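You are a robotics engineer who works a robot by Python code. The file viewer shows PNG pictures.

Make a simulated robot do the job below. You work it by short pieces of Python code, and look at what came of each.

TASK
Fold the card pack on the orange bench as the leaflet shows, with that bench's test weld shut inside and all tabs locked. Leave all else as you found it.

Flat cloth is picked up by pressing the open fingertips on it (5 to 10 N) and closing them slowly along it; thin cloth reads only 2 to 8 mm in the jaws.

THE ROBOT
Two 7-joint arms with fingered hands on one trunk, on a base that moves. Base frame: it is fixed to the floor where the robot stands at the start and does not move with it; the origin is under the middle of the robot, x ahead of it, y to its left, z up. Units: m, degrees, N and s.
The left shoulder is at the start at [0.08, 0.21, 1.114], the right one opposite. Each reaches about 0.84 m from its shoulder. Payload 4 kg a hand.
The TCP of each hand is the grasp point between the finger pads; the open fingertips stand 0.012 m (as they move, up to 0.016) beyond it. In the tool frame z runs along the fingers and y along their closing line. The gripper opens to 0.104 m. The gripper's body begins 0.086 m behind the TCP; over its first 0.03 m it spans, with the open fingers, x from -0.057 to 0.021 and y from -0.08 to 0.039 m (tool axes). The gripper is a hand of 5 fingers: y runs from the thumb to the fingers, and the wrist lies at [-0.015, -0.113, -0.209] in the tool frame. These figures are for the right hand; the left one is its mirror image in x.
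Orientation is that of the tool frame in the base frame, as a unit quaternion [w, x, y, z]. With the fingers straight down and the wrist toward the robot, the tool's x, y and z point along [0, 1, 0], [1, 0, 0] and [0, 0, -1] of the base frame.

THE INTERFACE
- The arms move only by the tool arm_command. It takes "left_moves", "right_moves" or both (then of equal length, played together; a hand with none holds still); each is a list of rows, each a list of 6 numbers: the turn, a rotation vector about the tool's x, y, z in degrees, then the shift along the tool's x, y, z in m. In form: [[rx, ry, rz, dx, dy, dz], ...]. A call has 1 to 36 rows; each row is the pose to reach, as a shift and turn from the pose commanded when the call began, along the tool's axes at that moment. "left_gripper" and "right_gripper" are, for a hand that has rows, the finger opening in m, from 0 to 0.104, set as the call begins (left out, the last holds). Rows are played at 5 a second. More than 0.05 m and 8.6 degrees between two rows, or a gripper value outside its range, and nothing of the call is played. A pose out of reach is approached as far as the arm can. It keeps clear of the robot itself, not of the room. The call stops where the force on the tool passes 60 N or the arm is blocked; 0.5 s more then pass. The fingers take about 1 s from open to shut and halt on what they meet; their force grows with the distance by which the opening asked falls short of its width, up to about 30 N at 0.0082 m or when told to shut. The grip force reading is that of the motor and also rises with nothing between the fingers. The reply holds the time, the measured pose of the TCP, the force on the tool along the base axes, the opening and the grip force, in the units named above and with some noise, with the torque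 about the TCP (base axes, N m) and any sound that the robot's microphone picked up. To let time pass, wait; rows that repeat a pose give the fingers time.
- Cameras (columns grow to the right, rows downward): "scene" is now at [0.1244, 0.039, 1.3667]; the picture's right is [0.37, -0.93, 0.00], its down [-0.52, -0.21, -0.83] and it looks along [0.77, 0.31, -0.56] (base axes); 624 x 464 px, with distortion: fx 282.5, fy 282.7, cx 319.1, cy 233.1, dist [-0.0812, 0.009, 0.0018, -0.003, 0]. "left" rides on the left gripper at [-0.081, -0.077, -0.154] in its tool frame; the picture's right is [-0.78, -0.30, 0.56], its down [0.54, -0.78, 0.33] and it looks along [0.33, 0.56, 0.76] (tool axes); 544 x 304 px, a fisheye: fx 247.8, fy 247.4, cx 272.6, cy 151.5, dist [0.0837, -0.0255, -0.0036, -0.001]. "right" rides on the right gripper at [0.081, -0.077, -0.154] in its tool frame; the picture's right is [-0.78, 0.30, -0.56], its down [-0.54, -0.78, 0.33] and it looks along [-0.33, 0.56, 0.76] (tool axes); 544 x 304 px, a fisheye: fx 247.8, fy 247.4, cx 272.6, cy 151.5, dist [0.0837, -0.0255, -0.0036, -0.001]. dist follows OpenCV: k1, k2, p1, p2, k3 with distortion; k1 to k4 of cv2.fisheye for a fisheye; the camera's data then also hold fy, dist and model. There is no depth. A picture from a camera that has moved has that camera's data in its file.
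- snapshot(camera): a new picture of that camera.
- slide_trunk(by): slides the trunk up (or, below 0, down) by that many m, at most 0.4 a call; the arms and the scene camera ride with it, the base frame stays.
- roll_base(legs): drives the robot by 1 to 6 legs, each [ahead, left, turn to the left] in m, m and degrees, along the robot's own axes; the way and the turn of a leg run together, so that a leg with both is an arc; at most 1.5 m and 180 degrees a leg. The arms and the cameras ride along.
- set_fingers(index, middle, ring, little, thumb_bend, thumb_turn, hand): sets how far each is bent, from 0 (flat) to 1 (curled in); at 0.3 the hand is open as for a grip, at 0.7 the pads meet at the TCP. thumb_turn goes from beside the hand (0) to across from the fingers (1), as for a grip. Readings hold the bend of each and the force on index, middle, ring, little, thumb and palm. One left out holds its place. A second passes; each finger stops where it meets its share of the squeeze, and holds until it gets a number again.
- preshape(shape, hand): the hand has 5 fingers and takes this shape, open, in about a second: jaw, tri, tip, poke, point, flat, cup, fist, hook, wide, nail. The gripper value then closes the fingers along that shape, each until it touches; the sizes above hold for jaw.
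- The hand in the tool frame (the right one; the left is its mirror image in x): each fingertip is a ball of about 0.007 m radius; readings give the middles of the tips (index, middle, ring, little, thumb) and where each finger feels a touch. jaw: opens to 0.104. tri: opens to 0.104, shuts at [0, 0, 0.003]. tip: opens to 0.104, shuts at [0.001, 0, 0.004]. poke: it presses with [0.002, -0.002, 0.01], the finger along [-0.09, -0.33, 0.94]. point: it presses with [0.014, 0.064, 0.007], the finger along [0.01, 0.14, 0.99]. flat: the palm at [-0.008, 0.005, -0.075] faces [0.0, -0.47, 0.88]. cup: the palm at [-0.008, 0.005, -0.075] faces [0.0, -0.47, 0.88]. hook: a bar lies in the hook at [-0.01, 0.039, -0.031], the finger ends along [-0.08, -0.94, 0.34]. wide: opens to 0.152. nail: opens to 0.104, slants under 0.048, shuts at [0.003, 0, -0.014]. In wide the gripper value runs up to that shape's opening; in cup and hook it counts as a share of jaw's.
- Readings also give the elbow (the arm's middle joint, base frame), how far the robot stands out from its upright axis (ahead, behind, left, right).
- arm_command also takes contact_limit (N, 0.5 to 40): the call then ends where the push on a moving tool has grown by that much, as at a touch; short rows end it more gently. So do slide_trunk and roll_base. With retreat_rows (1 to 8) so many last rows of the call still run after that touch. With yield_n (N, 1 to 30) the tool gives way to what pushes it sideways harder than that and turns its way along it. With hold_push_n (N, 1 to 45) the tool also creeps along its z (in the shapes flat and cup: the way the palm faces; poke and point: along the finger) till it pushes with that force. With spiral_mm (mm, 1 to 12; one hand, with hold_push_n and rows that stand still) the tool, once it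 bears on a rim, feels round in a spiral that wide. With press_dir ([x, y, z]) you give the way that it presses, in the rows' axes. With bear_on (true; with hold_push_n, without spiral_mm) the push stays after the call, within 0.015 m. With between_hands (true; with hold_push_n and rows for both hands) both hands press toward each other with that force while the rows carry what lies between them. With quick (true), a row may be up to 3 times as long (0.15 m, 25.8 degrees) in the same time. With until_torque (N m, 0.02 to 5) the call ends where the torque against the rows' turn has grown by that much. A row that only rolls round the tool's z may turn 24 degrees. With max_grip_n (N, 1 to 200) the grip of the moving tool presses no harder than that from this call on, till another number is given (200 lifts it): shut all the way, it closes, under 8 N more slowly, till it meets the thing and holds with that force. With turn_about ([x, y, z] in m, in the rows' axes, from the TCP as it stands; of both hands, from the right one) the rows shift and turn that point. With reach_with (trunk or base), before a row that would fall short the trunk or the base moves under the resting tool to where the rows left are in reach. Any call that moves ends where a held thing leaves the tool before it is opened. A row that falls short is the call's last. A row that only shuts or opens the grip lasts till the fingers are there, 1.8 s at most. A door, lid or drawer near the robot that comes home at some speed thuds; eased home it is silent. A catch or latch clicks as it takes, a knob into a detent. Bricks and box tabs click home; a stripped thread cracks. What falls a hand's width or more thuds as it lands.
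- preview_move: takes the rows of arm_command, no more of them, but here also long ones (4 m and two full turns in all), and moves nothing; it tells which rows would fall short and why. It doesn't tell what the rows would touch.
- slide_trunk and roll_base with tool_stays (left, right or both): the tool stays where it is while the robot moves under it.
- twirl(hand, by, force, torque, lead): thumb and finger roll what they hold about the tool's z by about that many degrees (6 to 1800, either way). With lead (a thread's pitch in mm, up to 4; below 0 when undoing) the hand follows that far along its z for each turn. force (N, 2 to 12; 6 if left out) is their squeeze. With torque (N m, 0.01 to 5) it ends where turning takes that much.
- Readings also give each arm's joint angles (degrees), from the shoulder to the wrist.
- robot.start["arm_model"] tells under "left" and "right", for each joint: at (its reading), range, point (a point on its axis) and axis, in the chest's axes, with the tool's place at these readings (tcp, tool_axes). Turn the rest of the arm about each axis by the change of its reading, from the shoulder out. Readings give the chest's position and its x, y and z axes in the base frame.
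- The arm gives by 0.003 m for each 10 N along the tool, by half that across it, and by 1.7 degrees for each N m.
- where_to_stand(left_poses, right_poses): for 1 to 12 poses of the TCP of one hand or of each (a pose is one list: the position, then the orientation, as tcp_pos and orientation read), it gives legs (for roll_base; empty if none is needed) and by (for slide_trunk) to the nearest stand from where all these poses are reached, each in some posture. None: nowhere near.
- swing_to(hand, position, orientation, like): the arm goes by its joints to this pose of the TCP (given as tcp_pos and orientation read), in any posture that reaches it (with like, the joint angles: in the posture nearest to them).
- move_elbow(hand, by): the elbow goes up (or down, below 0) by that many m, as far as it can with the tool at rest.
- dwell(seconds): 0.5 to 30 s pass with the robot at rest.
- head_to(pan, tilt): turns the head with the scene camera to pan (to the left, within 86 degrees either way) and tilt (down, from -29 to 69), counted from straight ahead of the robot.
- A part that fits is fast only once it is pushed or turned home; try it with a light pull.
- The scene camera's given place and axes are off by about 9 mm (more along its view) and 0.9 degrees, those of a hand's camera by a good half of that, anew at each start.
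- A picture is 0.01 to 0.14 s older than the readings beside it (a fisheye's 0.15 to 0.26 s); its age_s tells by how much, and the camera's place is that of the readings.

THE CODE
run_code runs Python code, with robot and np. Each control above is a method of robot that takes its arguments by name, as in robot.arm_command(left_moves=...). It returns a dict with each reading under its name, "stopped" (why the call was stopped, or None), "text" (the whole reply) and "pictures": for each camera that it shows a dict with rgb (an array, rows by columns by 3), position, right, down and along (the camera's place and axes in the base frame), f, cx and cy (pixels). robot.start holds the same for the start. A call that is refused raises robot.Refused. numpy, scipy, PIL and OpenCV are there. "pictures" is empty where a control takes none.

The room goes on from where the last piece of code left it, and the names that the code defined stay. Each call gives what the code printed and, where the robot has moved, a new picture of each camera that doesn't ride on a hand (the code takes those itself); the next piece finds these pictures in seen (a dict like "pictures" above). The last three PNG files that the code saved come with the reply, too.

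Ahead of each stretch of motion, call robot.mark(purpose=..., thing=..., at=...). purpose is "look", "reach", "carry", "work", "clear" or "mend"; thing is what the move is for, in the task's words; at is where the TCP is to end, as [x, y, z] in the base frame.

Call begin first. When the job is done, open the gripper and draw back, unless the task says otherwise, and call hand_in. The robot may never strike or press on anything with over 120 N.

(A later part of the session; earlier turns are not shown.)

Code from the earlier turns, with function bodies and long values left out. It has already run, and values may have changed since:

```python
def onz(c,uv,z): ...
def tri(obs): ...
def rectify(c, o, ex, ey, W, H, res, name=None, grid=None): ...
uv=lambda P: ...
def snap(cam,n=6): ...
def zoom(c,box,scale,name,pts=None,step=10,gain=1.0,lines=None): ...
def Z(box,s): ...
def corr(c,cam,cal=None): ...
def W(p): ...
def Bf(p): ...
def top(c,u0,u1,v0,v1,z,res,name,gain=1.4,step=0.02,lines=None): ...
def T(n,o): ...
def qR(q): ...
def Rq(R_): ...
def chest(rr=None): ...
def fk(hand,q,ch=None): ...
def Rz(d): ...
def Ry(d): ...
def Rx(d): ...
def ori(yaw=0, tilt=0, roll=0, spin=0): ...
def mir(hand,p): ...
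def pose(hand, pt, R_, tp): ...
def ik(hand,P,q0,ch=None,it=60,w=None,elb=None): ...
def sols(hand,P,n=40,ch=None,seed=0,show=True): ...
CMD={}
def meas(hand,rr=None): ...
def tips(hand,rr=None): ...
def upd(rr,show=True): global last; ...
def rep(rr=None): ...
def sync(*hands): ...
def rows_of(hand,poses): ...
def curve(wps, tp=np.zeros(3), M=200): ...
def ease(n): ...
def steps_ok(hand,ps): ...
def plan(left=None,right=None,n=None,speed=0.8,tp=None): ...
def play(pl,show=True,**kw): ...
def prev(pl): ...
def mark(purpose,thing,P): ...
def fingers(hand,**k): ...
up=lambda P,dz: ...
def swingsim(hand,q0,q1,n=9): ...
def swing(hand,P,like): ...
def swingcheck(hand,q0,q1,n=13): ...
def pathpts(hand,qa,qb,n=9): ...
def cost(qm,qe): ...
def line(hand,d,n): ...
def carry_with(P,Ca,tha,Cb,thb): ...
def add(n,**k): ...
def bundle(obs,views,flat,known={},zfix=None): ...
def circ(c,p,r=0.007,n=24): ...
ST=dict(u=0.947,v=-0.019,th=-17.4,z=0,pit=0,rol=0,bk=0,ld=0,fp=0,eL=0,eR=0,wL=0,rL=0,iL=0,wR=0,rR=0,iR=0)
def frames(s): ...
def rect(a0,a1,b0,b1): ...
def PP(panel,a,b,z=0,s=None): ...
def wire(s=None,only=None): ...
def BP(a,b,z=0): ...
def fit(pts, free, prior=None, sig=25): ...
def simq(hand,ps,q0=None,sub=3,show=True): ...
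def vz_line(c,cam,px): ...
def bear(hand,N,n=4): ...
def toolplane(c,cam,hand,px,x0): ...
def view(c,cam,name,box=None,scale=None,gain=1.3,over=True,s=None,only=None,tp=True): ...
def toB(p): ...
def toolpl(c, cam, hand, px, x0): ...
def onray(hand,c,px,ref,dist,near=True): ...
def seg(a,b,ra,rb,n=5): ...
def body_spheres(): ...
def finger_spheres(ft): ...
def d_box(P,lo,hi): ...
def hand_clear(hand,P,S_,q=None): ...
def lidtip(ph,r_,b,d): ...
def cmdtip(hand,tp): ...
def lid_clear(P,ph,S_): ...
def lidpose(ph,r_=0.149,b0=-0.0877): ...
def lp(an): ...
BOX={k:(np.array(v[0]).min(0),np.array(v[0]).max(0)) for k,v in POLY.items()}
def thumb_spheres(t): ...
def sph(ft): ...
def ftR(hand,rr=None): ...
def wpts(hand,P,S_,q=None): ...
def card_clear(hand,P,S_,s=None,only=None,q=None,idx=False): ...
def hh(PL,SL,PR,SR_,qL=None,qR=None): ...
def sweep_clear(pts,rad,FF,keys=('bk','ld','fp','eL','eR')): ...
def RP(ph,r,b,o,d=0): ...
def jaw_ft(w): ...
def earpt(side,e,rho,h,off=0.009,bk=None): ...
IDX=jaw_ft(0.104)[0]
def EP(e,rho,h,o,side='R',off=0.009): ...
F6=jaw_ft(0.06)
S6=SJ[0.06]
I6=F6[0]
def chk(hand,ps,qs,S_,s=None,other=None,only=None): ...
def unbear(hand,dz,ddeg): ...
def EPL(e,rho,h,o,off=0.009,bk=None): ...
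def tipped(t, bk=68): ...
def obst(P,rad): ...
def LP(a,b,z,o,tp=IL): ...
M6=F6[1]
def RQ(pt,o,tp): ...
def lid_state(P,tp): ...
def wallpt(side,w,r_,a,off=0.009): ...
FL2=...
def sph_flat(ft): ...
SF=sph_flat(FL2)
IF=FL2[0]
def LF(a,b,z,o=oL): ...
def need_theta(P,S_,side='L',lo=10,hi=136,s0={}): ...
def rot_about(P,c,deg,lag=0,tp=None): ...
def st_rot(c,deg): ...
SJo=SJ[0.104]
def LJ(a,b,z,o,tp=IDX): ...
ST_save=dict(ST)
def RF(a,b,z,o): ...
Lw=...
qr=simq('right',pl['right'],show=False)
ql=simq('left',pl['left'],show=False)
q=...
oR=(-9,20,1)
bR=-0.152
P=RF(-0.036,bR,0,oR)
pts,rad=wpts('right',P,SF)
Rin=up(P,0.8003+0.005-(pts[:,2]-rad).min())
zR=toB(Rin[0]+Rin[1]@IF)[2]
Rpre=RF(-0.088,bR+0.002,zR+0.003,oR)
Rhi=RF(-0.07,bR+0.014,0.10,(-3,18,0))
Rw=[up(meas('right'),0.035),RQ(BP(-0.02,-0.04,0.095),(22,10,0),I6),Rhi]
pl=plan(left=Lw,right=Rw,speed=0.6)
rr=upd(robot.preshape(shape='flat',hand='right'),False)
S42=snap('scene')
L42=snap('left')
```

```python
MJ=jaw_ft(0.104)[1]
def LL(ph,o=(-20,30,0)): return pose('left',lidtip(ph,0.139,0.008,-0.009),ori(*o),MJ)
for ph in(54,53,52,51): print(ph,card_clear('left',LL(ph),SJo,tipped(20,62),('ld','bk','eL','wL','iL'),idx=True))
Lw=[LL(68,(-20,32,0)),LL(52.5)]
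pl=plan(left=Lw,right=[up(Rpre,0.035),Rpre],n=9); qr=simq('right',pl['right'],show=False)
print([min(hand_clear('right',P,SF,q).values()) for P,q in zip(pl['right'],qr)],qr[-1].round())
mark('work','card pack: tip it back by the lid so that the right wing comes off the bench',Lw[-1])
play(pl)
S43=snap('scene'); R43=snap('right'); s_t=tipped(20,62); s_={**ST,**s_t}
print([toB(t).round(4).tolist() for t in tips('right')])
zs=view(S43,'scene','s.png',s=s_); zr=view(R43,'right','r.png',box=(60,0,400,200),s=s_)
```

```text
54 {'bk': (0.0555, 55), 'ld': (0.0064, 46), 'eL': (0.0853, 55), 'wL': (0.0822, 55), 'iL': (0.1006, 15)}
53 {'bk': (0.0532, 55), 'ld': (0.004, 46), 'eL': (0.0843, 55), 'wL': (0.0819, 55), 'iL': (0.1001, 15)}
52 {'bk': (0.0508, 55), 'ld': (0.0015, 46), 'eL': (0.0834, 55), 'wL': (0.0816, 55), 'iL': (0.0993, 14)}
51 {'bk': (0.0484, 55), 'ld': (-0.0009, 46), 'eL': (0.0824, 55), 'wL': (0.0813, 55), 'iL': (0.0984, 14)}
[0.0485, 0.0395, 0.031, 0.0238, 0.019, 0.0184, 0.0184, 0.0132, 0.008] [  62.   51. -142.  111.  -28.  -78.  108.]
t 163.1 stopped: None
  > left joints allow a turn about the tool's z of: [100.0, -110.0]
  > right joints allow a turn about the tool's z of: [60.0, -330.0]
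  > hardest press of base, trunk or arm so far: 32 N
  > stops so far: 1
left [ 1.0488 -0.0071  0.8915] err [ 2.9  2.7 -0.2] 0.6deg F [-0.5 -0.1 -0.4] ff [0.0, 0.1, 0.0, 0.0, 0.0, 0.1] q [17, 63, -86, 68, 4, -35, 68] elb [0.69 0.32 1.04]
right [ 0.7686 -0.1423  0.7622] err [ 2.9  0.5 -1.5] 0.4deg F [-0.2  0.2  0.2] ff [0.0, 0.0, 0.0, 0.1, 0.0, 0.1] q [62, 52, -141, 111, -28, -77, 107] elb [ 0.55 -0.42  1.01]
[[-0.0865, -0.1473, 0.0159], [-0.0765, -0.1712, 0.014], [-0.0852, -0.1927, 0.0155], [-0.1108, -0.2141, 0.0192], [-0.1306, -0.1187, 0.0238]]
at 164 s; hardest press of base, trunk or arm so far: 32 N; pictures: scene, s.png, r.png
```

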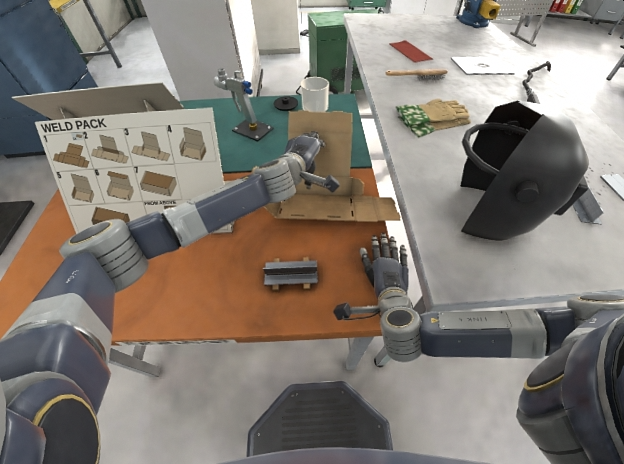

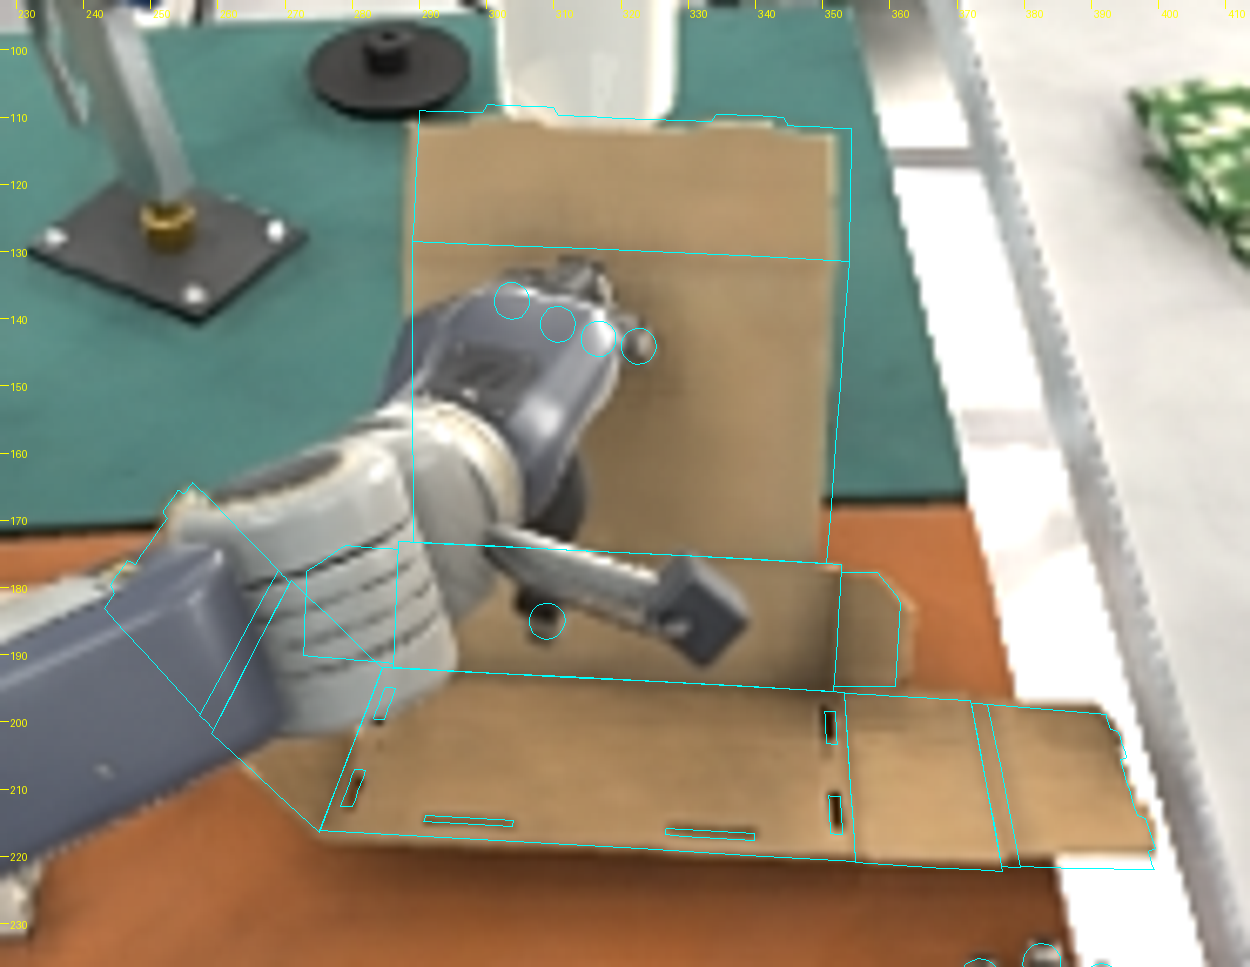

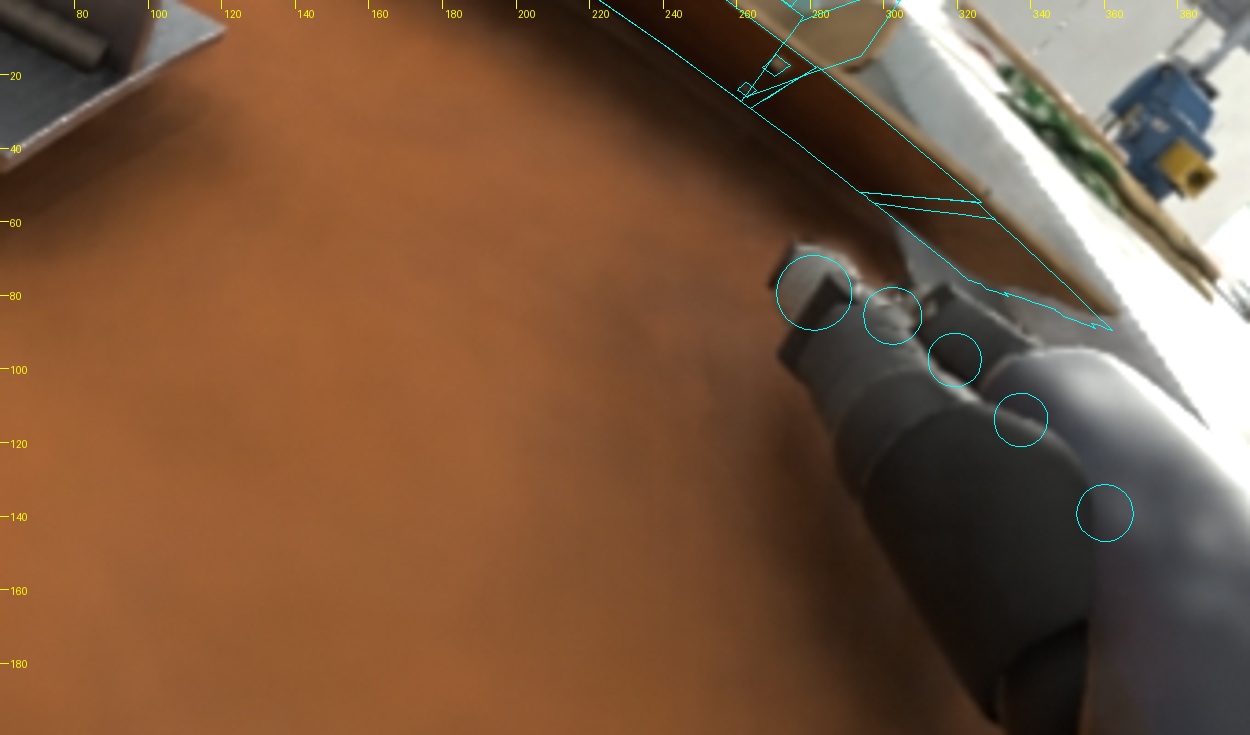

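```python
sync()
PLh=pose('left',BP(-0.004,0.002,0.009),ori(-54,-1.5,0),I6); print('thumb',toB(PLh[0]+PLh[1]@mir('left',F6[4])))
Lw=[pose('left',BP(0.07,0.0,0.12),ori(-26,22,0),I6),pose('left',BP(0.012,0.0,0.085),ori(-44,6,0),I6),up(PLh,0.045),up(PLh,0.014)]
pll=plan(left=Lw,speed=0.55,tp=I6)['left']; plr=plan(right=[Rin],n=4,tp=IF)['right']
ql=simq('left',pll,show=False); qr=simq('right',plr,show=False)
chk('left',pll,ql,S6,tipped(10,62),(Rin,SF,qr[-1]))
print(hand_clear('right',Rin,SF,qr[-1]),qr[-1].round())
```

```text
thumb [-0.0508  0.0608  0.0122]
  ld 0.0056 bench 0.0705 hh 0.1591 [19, 65, -89, 72, 10, -36, 64] 
  ld 0.0318 bench 0.0831 hh 0.1582 [23, 69, -92, 79, 21, -38, 59] 
  ld 0.0475 bench 0.0884 hh 0.1607 [25, 73, -94, 81, 30, -38, 54] 
  ld 0.0576 bench 0.0885 hh 0.162 [26, 77, -97, 83, 39, -37, 48] 
  ld 0.0645 bench 0.0856 hh 0.1632 [27, 80, -100, 82, 49, -35, 42] 
  base 0.0597 bench 0.0808 hh 0.1605 [27, 83, -102, 81, 59, -33, 34] 
  base 0.0531 bench 0.0753 hh 0.1512 [26, 85, -105, 80, 70, -32, 24] 
  base 0.047 bench 0.07 hh 0.1434 [25, 85, -105, 77, 80, -33, 13] 
  base 0.0398 bench 0.0635 hh 0.1364 [24, 85, -105, 75, 86, -35, 3] 
  base 0.0296 bench 0.0513 hh 0.1309 [23, 83, -104, 71, 92, -39, -6] 
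  base 0.0115 bench 0.0323 hh 0.1278 [22, 81, -105, 69, 92, -38, -8] 
  base -0.0028 bench 0.0178 hh 0.1258 [22, 80, -105, 68, 91, -37, -9] 
{'bench': 0.005, 'slab': 0.01, 'helm': 0.131, 'leaf': 0.2428, 'weld': 0.0751} [  58.   53. -132.  105.  -22.  -70.  104.]
at 164 s; hardest press of base, trunk or arm so far: 32 N; pictures: none, as the robot has not moved
```

```python
import inspect
print(ST)
print(type(plr), type(pll))
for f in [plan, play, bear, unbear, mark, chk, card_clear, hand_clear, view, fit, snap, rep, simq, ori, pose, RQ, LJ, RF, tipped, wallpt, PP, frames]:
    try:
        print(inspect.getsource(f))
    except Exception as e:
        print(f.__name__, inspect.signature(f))
c=snap('scene')
from PIL import Image
Image.fromarray(c['rgb']).resize((1248,928),Image.LANCZOS).save('s.png')
```

```text
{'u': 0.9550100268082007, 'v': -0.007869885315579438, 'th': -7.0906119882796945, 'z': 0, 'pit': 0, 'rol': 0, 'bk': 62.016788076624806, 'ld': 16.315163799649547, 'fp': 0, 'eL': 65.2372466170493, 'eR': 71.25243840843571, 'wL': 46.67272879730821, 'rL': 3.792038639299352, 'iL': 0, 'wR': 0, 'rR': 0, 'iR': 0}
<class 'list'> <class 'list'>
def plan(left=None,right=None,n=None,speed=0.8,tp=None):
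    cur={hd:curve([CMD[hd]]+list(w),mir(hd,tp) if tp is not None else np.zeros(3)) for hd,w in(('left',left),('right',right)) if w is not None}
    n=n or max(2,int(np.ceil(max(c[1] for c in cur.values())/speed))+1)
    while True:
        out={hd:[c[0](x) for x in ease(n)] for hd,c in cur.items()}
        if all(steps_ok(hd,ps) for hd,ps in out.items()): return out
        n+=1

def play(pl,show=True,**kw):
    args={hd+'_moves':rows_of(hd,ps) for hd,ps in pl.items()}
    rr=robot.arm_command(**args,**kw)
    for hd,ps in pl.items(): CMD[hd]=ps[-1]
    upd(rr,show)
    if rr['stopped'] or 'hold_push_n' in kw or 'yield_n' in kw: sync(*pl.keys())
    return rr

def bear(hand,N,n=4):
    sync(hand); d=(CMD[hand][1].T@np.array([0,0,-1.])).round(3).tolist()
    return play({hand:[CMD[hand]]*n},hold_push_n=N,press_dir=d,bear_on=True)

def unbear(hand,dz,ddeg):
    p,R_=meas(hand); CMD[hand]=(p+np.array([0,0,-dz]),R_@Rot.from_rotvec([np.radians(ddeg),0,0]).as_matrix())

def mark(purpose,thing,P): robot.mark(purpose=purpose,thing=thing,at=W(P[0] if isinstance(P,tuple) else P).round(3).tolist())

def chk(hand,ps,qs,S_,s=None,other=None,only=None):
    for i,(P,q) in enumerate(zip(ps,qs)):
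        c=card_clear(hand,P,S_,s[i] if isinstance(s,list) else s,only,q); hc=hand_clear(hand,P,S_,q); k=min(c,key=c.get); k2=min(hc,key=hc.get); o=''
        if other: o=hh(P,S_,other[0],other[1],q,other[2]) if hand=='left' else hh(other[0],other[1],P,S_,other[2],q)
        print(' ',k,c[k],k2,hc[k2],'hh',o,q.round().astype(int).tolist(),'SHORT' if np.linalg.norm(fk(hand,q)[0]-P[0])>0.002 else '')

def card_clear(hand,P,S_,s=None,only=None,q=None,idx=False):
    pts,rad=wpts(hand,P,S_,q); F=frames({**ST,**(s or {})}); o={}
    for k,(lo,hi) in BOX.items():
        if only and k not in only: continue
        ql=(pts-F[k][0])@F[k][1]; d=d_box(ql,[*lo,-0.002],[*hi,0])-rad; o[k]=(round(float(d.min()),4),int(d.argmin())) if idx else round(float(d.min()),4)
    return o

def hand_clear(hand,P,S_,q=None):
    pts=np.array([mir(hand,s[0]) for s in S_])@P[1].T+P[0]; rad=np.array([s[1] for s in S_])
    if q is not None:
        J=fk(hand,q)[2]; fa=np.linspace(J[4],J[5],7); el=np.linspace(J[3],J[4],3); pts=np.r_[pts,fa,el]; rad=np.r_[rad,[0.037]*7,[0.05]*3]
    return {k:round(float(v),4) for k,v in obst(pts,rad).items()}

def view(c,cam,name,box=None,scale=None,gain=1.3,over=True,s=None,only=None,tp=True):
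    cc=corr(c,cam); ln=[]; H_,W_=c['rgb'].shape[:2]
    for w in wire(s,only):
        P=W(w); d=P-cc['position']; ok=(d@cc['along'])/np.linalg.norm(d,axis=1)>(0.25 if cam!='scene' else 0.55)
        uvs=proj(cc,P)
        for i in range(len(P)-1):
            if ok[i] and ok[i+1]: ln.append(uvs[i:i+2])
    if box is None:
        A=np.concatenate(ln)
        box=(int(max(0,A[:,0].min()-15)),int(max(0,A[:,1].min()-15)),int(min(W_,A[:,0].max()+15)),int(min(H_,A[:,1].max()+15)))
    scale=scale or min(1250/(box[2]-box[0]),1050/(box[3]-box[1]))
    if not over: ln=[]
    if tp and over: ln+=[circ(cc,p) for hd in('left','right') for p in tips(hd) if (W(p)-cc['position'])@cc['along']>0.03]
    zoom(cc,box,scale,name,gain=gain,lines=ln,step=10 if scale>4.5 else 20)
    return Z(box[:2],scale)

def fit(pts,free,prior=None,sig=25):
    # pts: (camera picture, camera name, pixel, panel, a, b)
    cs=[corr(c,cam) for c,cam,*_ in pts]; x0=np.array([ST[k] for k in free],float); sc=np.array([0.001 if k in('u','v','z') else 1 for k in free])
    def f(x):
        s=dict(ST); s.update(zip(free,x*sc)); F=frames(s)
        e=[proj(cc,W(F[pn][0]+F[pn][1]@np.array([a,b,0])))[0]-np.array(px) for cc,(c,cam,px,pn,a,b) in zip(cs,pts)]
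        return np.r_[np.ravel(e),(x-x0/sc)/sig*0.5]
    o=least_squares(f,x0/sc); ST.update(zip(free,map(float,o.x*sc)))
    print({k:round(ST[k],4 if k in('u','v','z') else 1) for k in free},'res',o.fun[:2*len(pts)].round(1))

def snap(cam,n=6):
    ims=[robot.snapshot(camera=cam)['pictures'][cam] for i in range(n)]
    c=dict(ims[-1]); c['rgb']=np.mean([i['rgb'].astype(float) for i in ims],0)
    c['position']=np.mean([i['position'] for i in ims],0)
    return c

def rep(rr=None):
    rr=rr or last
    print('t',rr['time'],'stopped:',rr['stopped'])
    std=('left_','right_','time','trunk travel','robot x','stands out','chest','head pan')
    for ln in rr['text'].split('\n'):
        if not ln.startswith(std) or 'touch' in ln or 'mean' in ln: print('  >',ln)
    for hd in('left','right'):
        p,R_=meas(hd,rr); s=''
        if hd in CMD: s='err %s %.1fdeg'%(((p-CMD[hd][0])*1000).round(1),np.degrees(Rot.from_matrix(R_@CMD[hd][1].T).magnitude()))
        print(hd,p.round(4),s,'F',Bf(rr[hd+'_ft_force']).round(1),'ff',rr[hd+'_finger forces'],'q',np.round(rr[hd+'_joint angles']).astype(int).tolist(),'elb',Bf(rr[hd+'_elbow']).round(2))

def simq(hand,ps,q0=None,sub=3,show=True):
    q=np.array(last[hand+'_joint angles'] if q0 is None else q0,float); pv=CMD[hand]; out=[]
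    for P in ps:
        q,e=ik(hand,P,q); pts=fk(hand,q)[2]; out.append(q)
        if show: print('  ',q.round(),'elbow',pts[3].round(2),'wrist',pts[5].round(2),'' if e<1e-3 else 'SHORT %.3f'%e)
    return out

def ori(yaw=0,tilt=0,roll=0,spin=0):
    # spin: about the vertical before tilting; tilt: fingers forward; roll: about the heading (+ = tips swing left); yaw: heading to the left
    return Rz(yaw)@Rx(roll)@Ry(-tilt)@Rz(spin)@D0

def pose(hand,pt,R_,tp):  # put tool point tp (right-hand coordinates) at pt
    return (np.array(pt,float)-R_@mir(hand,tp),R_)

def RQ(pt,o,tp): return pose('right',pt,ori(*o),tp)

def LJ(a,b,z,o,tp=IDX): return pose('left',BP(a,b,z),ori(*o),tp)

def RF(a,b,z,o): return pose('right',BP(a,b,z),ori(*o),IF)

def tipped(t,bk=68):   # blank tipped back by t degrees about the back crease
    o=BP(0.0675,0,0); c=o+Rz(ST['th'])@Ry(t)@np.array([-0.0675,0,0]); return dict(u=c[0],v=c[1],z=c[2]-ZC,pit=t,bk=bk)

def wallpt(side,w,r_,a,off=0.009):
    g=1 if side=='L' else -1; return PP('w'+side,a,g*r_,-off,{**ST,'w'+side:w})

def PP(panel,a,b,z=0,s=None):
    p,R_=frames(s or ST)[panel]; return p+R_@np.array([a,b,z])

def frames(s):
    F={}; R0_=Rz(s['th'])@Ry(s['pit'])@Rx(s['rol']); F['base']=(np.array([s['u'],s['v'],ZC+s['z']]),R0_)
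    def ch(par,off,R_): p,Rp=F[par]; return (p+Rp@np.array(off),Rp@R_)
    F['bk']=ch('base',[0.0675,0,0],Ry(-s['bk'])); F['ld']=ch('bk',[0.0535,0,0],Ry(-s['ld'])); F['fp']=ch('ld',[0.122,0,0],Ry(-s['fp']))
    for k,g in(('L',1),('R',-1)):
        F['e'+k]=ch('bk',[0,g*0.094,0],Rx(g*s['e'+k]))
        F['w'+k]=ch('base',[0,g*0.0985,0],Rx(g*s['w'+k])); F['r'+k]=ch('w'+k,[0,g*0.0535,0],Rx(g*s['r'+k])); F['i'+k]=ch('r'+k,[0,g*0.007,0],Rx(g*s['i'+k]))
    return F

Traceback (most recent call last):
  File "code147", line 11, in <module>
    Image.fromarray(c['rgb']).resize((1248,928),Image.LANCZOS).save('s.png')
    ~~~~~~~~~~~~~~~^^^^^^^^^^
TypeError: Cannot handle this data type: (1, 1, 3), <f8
at 166 s; hardest press of base, trunk or arm so far: 32 N; pictures: none, as the robot has not moved
```

```python
c=snap('scene')
view(c,'scene','s.png',box=(170,120,520,400),over=False)
view(c,'scene','s2.png',box=(170,120,520,400),over=True,s={**ST,**tipped(20,62)})
rep()
for P in plr: print(P[0].round(3))
print()
for P in pll: print(P[0].round(3))
print(PLh, Rin)
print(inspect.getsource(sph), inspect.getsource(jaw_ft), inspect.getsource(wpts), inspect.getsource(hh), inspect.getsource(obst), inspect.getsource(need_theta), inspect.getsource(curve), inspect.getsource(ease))
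print(BOX, IDX, I6, M6, IF, MJ)
```

```text
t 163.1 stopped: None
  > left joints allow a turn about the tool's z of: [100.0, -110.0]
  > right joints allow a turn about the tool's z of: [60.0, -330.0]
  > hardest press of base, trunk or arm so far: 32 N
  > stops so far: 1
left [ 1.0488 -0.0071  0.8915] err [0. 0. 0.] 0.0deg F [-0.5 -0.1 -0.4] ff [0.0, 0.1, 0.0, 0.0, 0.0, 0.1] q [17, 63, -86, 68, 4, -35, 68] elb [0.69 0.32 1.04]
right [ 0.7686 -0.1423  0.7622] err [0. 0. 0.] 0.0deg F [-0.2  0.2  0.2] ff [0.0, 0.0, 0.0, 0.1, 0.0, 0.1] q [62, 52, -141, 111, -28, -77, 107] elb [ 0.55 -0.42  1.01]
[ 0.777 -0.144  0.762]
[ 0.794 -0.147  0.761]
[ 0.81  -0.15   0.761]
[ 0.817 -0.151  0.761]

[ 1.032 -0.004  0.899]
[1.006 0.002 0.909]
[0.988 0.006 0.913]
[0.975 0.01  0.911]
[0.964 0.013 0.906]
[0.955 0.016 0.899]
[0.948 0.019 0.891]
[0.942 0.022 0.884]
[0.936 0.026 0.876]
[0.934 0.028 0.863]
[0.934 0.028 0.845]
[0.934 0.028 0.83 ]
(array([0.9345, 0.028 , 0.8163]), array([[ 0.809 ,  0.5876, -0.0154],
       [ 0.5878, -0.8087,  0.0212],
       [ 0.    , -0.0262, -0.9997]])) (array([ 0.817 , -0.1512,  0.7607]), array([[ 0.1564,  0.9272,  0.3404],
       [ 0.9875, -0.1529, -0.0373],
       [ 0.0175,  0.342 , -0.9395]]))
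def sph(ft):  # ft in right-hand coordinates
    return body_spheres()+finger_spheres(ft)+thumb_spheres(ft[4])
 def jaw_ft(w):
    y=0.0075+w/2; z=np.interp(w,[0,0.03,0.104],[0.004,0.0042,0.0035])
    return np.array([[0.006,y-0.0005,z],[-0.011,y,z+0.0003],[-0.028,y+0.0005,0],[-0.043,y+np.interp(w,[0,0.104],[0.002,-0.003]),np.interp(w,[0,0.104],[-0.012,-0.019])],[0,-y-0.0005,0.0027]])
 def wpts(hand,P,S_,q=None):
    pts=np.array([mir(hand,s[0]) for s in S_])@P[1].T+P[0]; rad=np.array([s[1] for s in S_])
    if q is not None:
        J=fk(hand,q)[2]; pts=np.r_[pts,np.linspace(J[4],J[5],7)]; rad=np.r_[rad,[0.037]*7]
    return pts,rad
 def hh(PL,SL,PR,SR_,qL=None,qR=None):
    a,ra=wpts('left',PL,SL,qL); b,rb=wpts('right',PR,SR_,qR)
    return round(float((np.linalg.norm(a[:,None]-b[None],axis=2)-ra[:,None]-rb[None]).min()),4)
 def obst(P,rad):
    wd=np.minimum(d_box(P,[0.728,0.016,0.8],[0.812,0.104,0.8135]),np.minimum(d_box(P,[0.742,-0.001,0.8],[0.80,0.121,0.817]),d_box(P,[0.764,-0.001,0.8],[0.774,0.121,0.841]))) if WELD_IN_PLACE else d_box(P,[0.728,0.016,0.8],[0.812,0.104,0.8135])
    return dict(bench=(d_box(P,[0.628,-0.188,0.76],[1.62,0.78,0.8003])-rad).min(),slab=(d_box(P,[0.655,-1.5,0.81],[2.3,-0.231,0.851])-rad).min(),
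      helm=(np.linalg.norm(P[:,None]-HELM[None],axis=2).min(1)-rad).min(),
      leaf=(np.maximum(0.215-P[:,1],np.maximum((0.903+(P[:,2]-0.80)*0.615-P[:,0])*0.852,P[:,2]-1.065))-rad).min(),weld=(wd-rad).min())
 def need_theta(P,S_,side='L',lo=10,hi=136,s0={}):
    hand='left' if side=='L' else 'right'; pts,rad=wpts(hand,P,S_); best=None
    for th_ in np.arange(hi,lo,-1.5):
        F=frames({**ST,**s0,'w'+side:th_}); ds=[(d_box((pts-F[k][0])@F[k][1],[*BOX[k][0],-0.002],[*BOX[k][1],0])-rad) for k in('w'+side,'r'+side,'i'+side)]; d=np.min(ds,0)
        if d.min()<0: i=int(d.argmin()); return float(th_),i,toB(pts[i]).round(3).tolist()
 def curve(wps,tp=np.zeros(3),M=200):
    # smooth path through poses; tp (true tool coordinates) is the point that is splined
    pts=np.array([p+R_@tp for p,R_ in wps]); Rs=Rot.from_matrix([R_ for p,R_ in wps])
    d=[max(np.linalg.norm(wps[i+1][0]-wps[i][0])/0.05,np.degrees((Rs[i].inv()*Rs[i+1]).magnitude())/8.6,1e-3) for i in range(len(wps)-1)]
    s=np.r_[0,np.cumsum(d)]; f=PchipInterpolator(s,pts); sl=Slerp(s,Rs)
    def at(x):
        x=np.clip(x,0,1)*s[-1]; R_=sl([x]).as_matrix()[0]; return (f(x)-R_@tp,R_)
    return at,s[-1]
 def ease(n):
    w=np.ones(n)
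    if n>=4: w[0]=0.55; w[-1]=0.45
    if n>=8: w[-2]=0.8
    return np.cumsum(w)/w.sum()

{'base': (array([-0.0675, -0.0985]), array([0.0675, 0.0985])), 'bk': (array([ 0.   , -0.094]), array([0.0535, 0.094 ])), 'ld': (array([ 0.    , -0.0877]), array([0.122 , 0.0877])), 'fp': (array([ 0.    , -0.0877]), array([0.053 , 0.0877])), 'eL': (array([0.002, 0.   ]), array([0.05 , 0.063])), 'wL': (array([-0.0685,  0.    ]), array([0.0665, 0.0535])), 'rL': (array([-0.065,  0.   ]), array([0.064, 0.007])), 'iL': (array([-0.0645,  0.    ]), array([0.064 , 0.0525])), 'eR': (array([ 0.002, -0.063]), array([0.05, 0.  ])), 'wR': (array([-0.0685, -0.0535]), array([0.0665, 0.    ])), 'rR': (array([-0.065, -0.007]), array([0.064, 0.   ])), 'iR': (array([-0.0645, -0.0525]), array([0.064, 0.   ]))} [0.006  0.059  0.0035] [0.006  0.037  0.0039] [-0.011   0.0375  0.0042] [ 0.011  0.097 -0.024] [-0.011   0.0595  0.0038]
at 168 s; hardest press of base, trunk or arm so far: 32 N; pictures: s.png, s2.png
```

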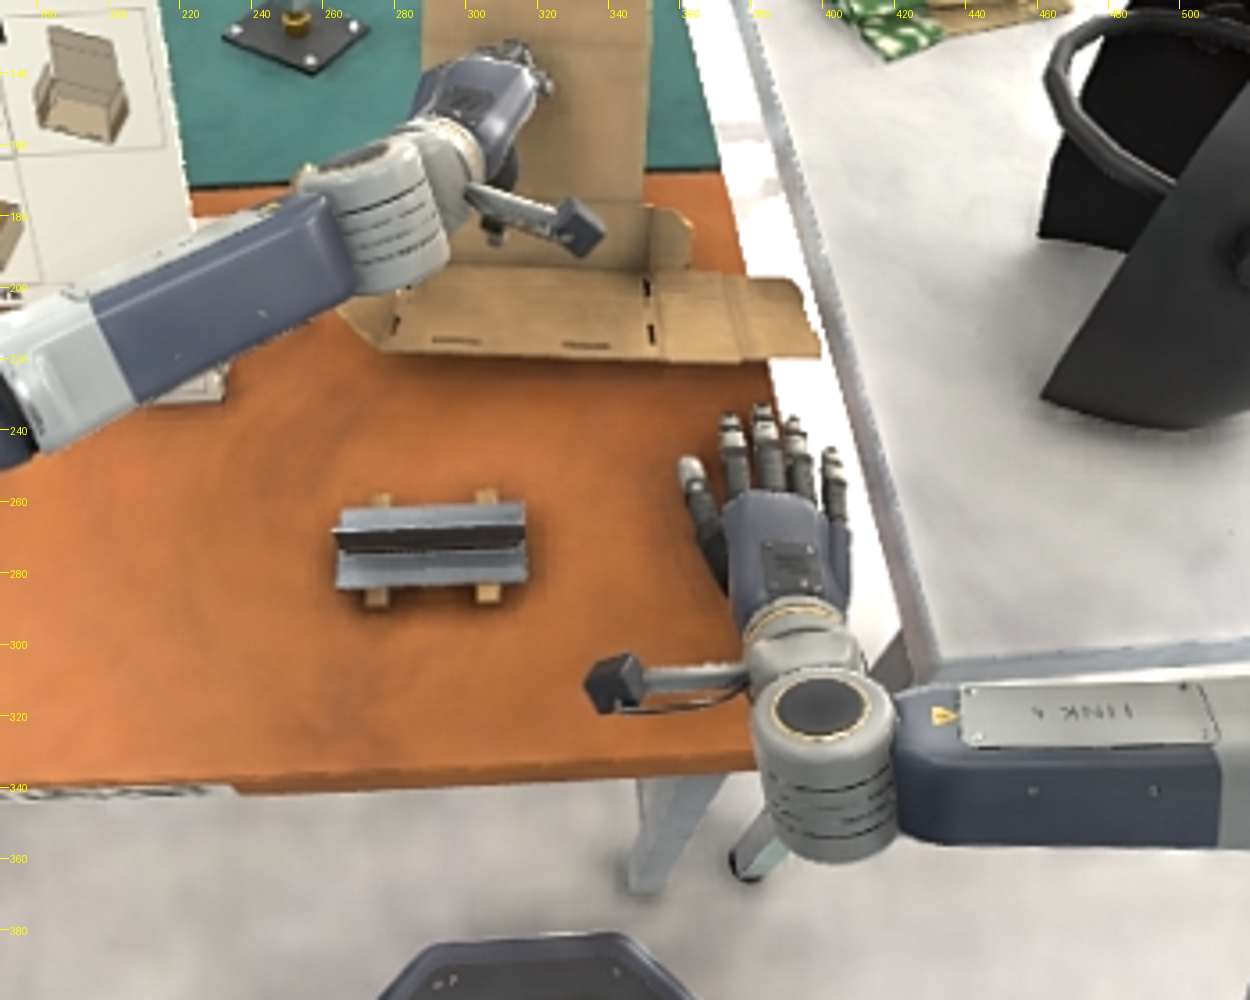

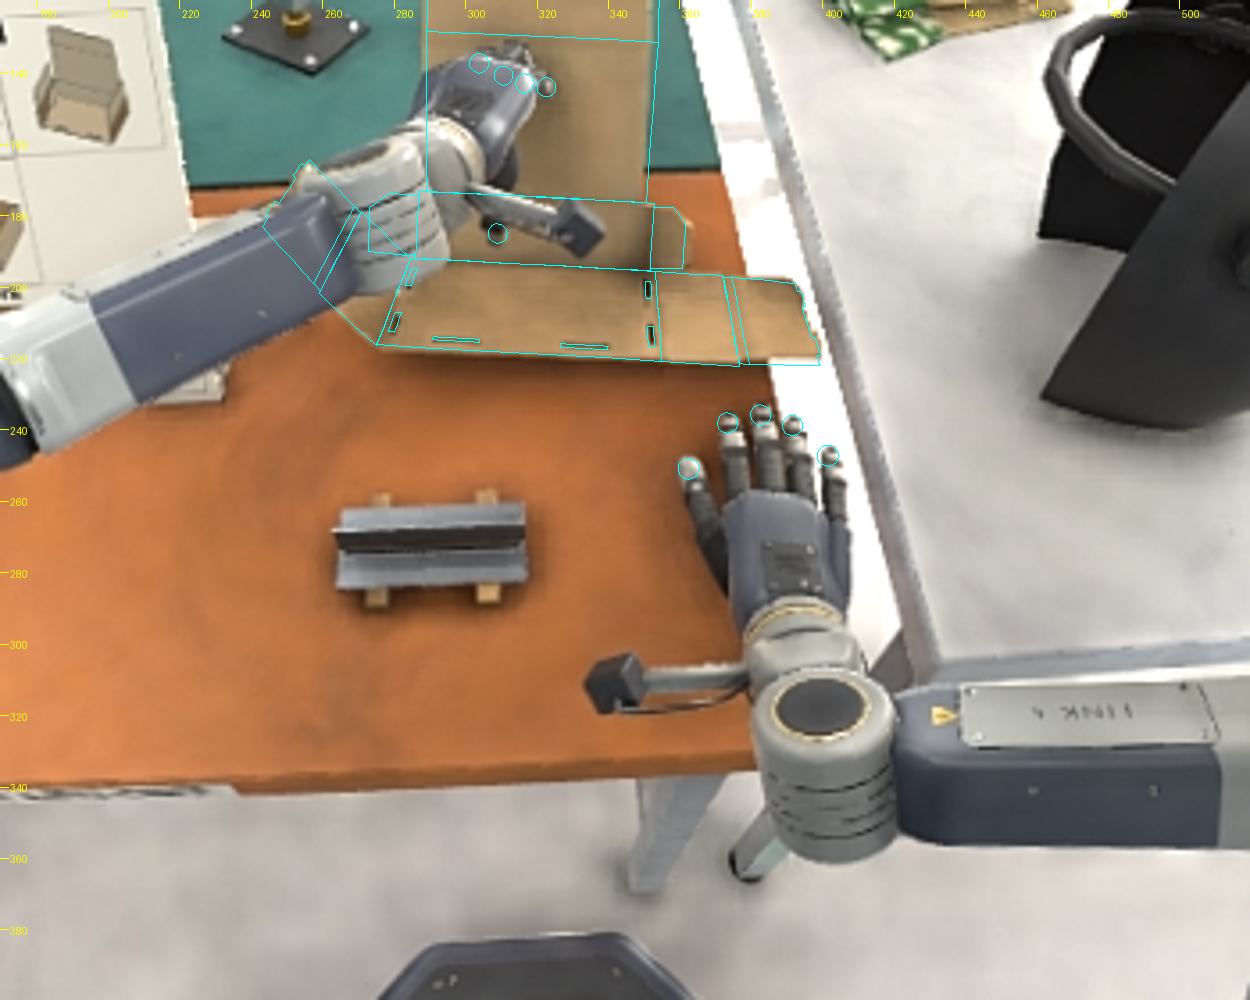

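```python
mark('reach','right side wall of the card pack',plr[-1])
rr=play({'right':plr})
if not rr['stopped']:
    mark('reach','base of the card pack',pll[-1])
    rr=play({'left':pll},left_gripper=0.06)
c=snap('scene')
view(c,'scene','s.png',box=(220,110,440,290),over=False)
view(c,'scene','s2.png',box=(220,110,440,290),over=True)
```

```text
t 169.2 stopped: None
  > right joints allow a turn about the tool's z of: [100.0, -340.0]
  > hardest press of base, trunk or arm so far: 32 N
  > stops so far: 1
left [ 1.0487 -0.0072  0.8915] err [-0.1 -0.1  0. ] 0.0deg F [-0.7  0.4  0.1] ff [0.0, 0.0, 0.1, 0.1, 0.0, 0.0] q [17, 62, -86, 68, 4, -35, 68] elb [0.69 0.32 1.04]
right [ 0.8163 -0.1536  0.7604] err [-0.8 -2.5 -0.3] 0.3deg F [ 0.2 -0.4 -1. ] ff [0.0, 0.0, 0.1, 0.0, 0.1, 0.0] q [59, 53, -133, 105, -22, -70, 105] elb [ 0.56 -0.41  1.01]
t 172.1 stopped: None
  > left_touch: [[-0.01, 0.039, 0.0124], -, -, -, -]
  > right_touch: [[0.0131, 0.0792, -0.0508], -, -, -, -]
  > left joints allow a turn about the tool's z of: [60.0, 0.0]
  > hardest press of base, trunk or arm so far: 32 N
  > stops so far: 1
left [0.9348 0.0293 0.8292] err [ 0.3  1.3 -1.1] 0.7deg F [0.2 0.3 0.7] ff [1.0, 0.0, 0.1, 0.0, 0.1, 0.1] q [22, 79, -105, 69, 90, -37, -8] elb [0.71 0.36 1.13]
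right [ 0.8161 -0.1537  0.7604] err [-1.  -2.5 -0.3] 0.1deg F [ 0.5 -0.3 -0.4] ff [0.5, 0.0, 0.0, 0.0, 0.1, 0.0] q [59, 54, -133, 106, -22, -70, 105] elb [ 0.56 -0.41  1.02]
at 172 s; hardest press of base, trunk or arm so far: 32 N; pictures: scene, s.png, s2.png
```

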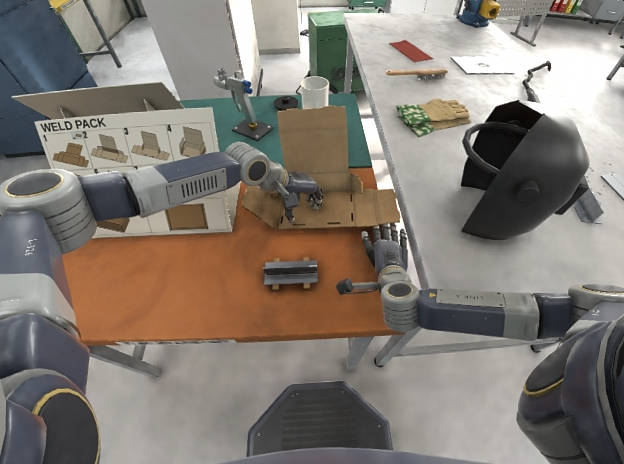

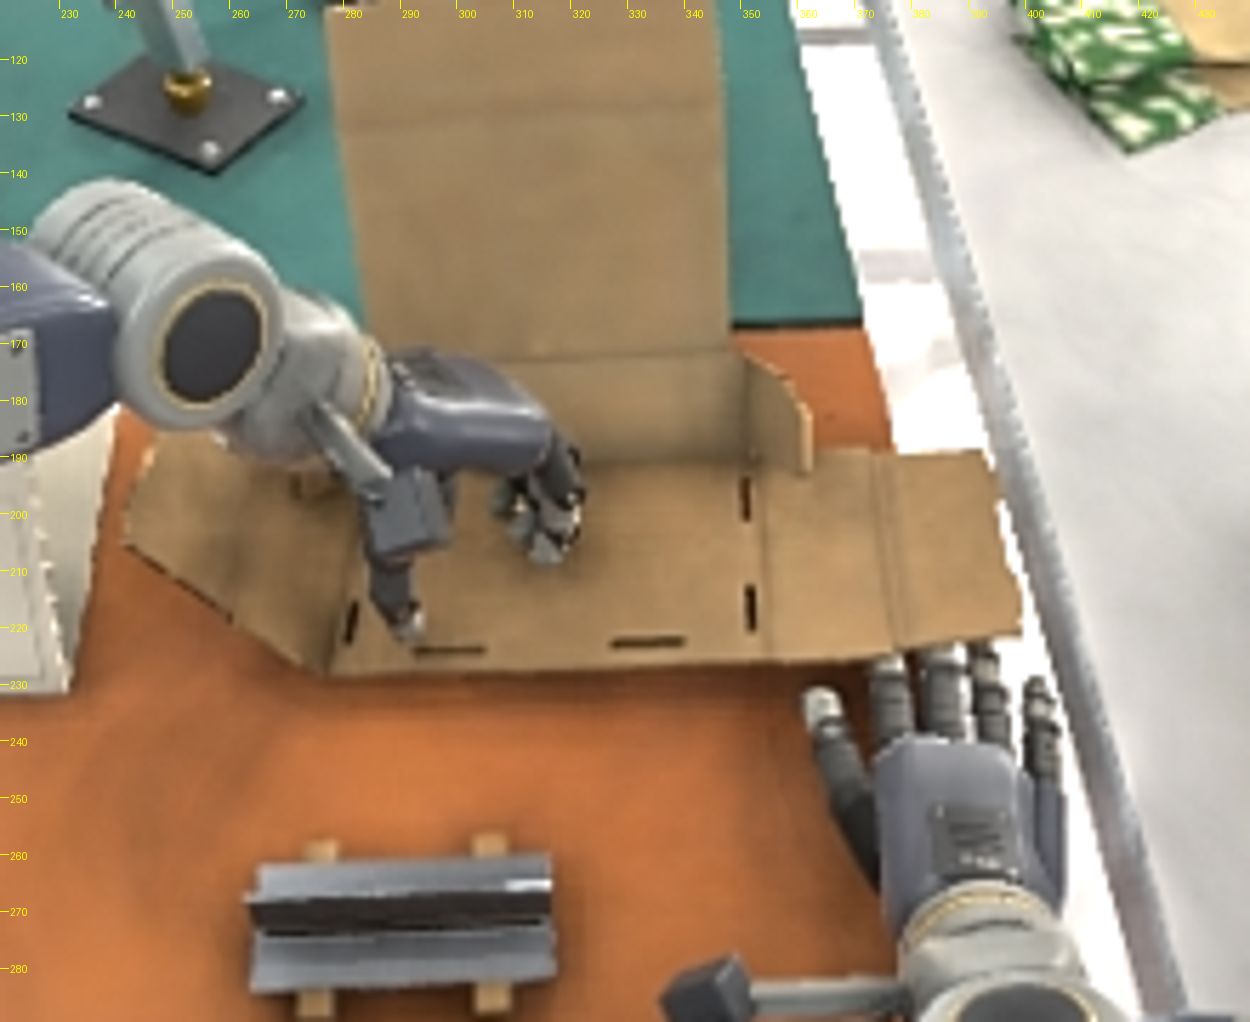

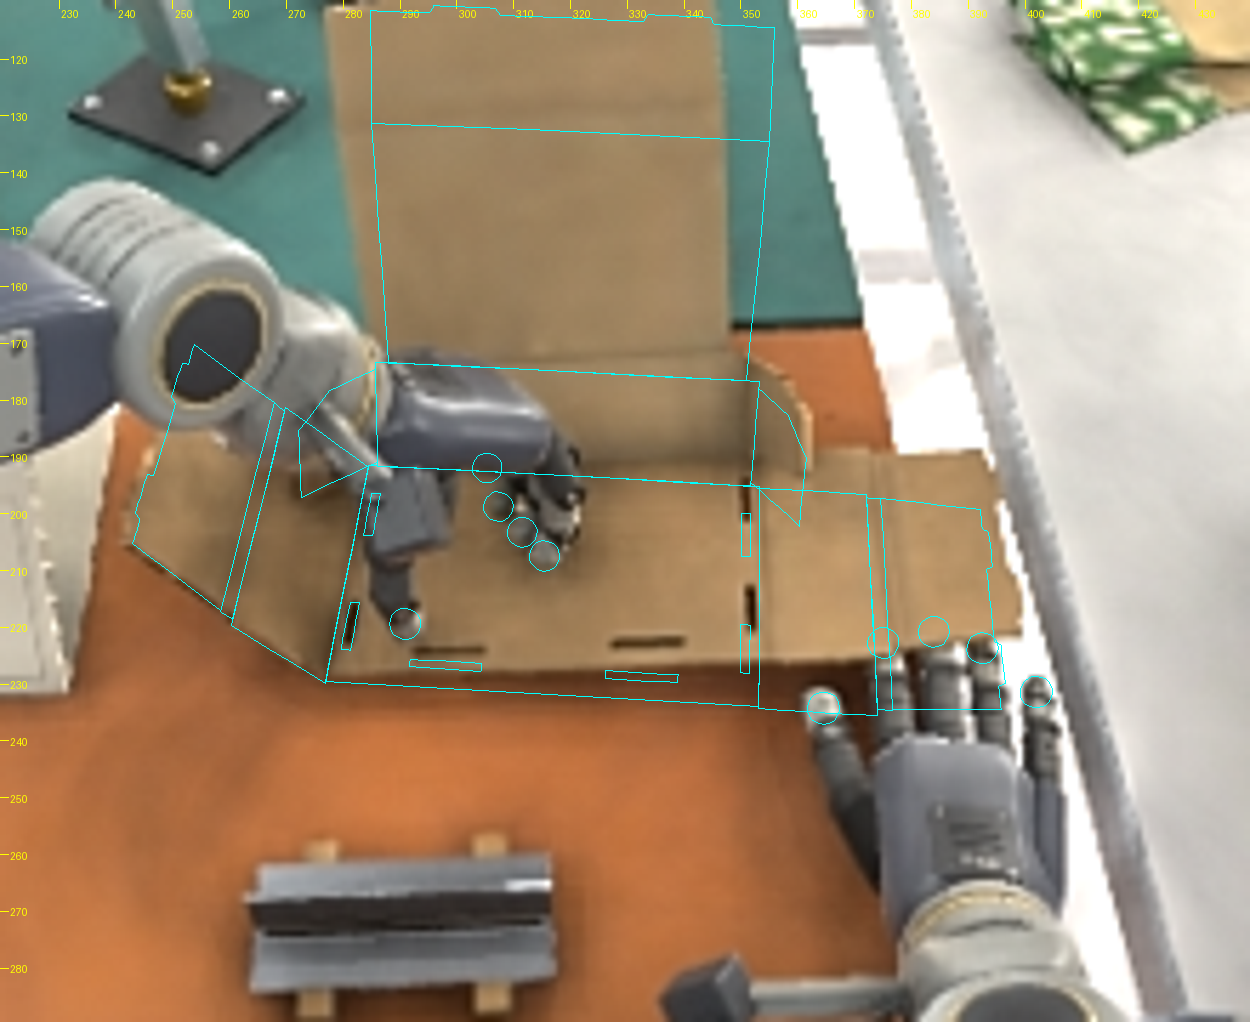

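```python
cr=snap('right'); cl=snap('left')
view(cr,'right','r.png',box=(0,0,544,304),over=False)
view(cl,'left','l.png',box=(0,0,544,304),over=False)
m=Z((220,110),1250/220)
print([toB(t).round(4) for t in tips('right')]); print([toB(t).round(4) for t in tips('left')])
print(robot.start['arm_model']['left'])
```

```text
[array([-0.038 , -0.1536,  0.0141]), array([-0.0281, -0.1775,  0.0122]), array([-0.037 , -0.1989,  0.0137]), array([-0.0627, -0.2201,  0.0173]), array([-0.0818, -0.1245,  0.022 ])]
[array([-0.0041,  0.0033,  0.0214]), array([0.0092, 0.0148, 0.0219]), array([0.0212, 0.0272, 0.0256]), array([0.0342, 0.0334, 0.0379]), array([-0.0511,  0.0619,  0.0248])]
{'at': [-92.61, -66.53, 140.43, 127.73, 79.79, -110.27, 21.29], 'range': [[-107.0, 107.0], [-66.0, 124.0], [-147.0, 147.0], [2.0, 147.0], [-164.0, 164.0], [-115.0, 115.0], [-172.0, 172.0]], 'point': [[0.0778, 0.2081, 0.0706], [0.078, 0.2082, 0.0006], [0.0818, 0.2908, -0.0351], [0.0777, 0.4778, -0.1327], [0.1159, 0.427, -0.0579], [0.2153, 0.3572, 0.106], [0.2576, 0.3573, 0.0502]], 'axis': [[-0.0018, -0.0016, 1.0], [-0.999, 0.0455, -0.0017], [-0.0425, -0.9169, 0.3968], [0.7596, -0.2876, -0.5834], [-0.4874, 0.3422, -0.8033], [-0.2893, -0.9313, -0.2212], [-0.604, -0.0017, 0.797]], 'slides': [False, False, False, False, False, False, False], 'tcp': [0.3294, 0.3427, -0.103], 'tool_axes': [[0.0, 1.0, 0.0022], [1.0, 0.0, 0.0027], [0.0027, 0.0022, -1.0]]}
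at 172 s; hardest press of base, trunk or arm so far: 32 N; pictures: r.png, l.png
```

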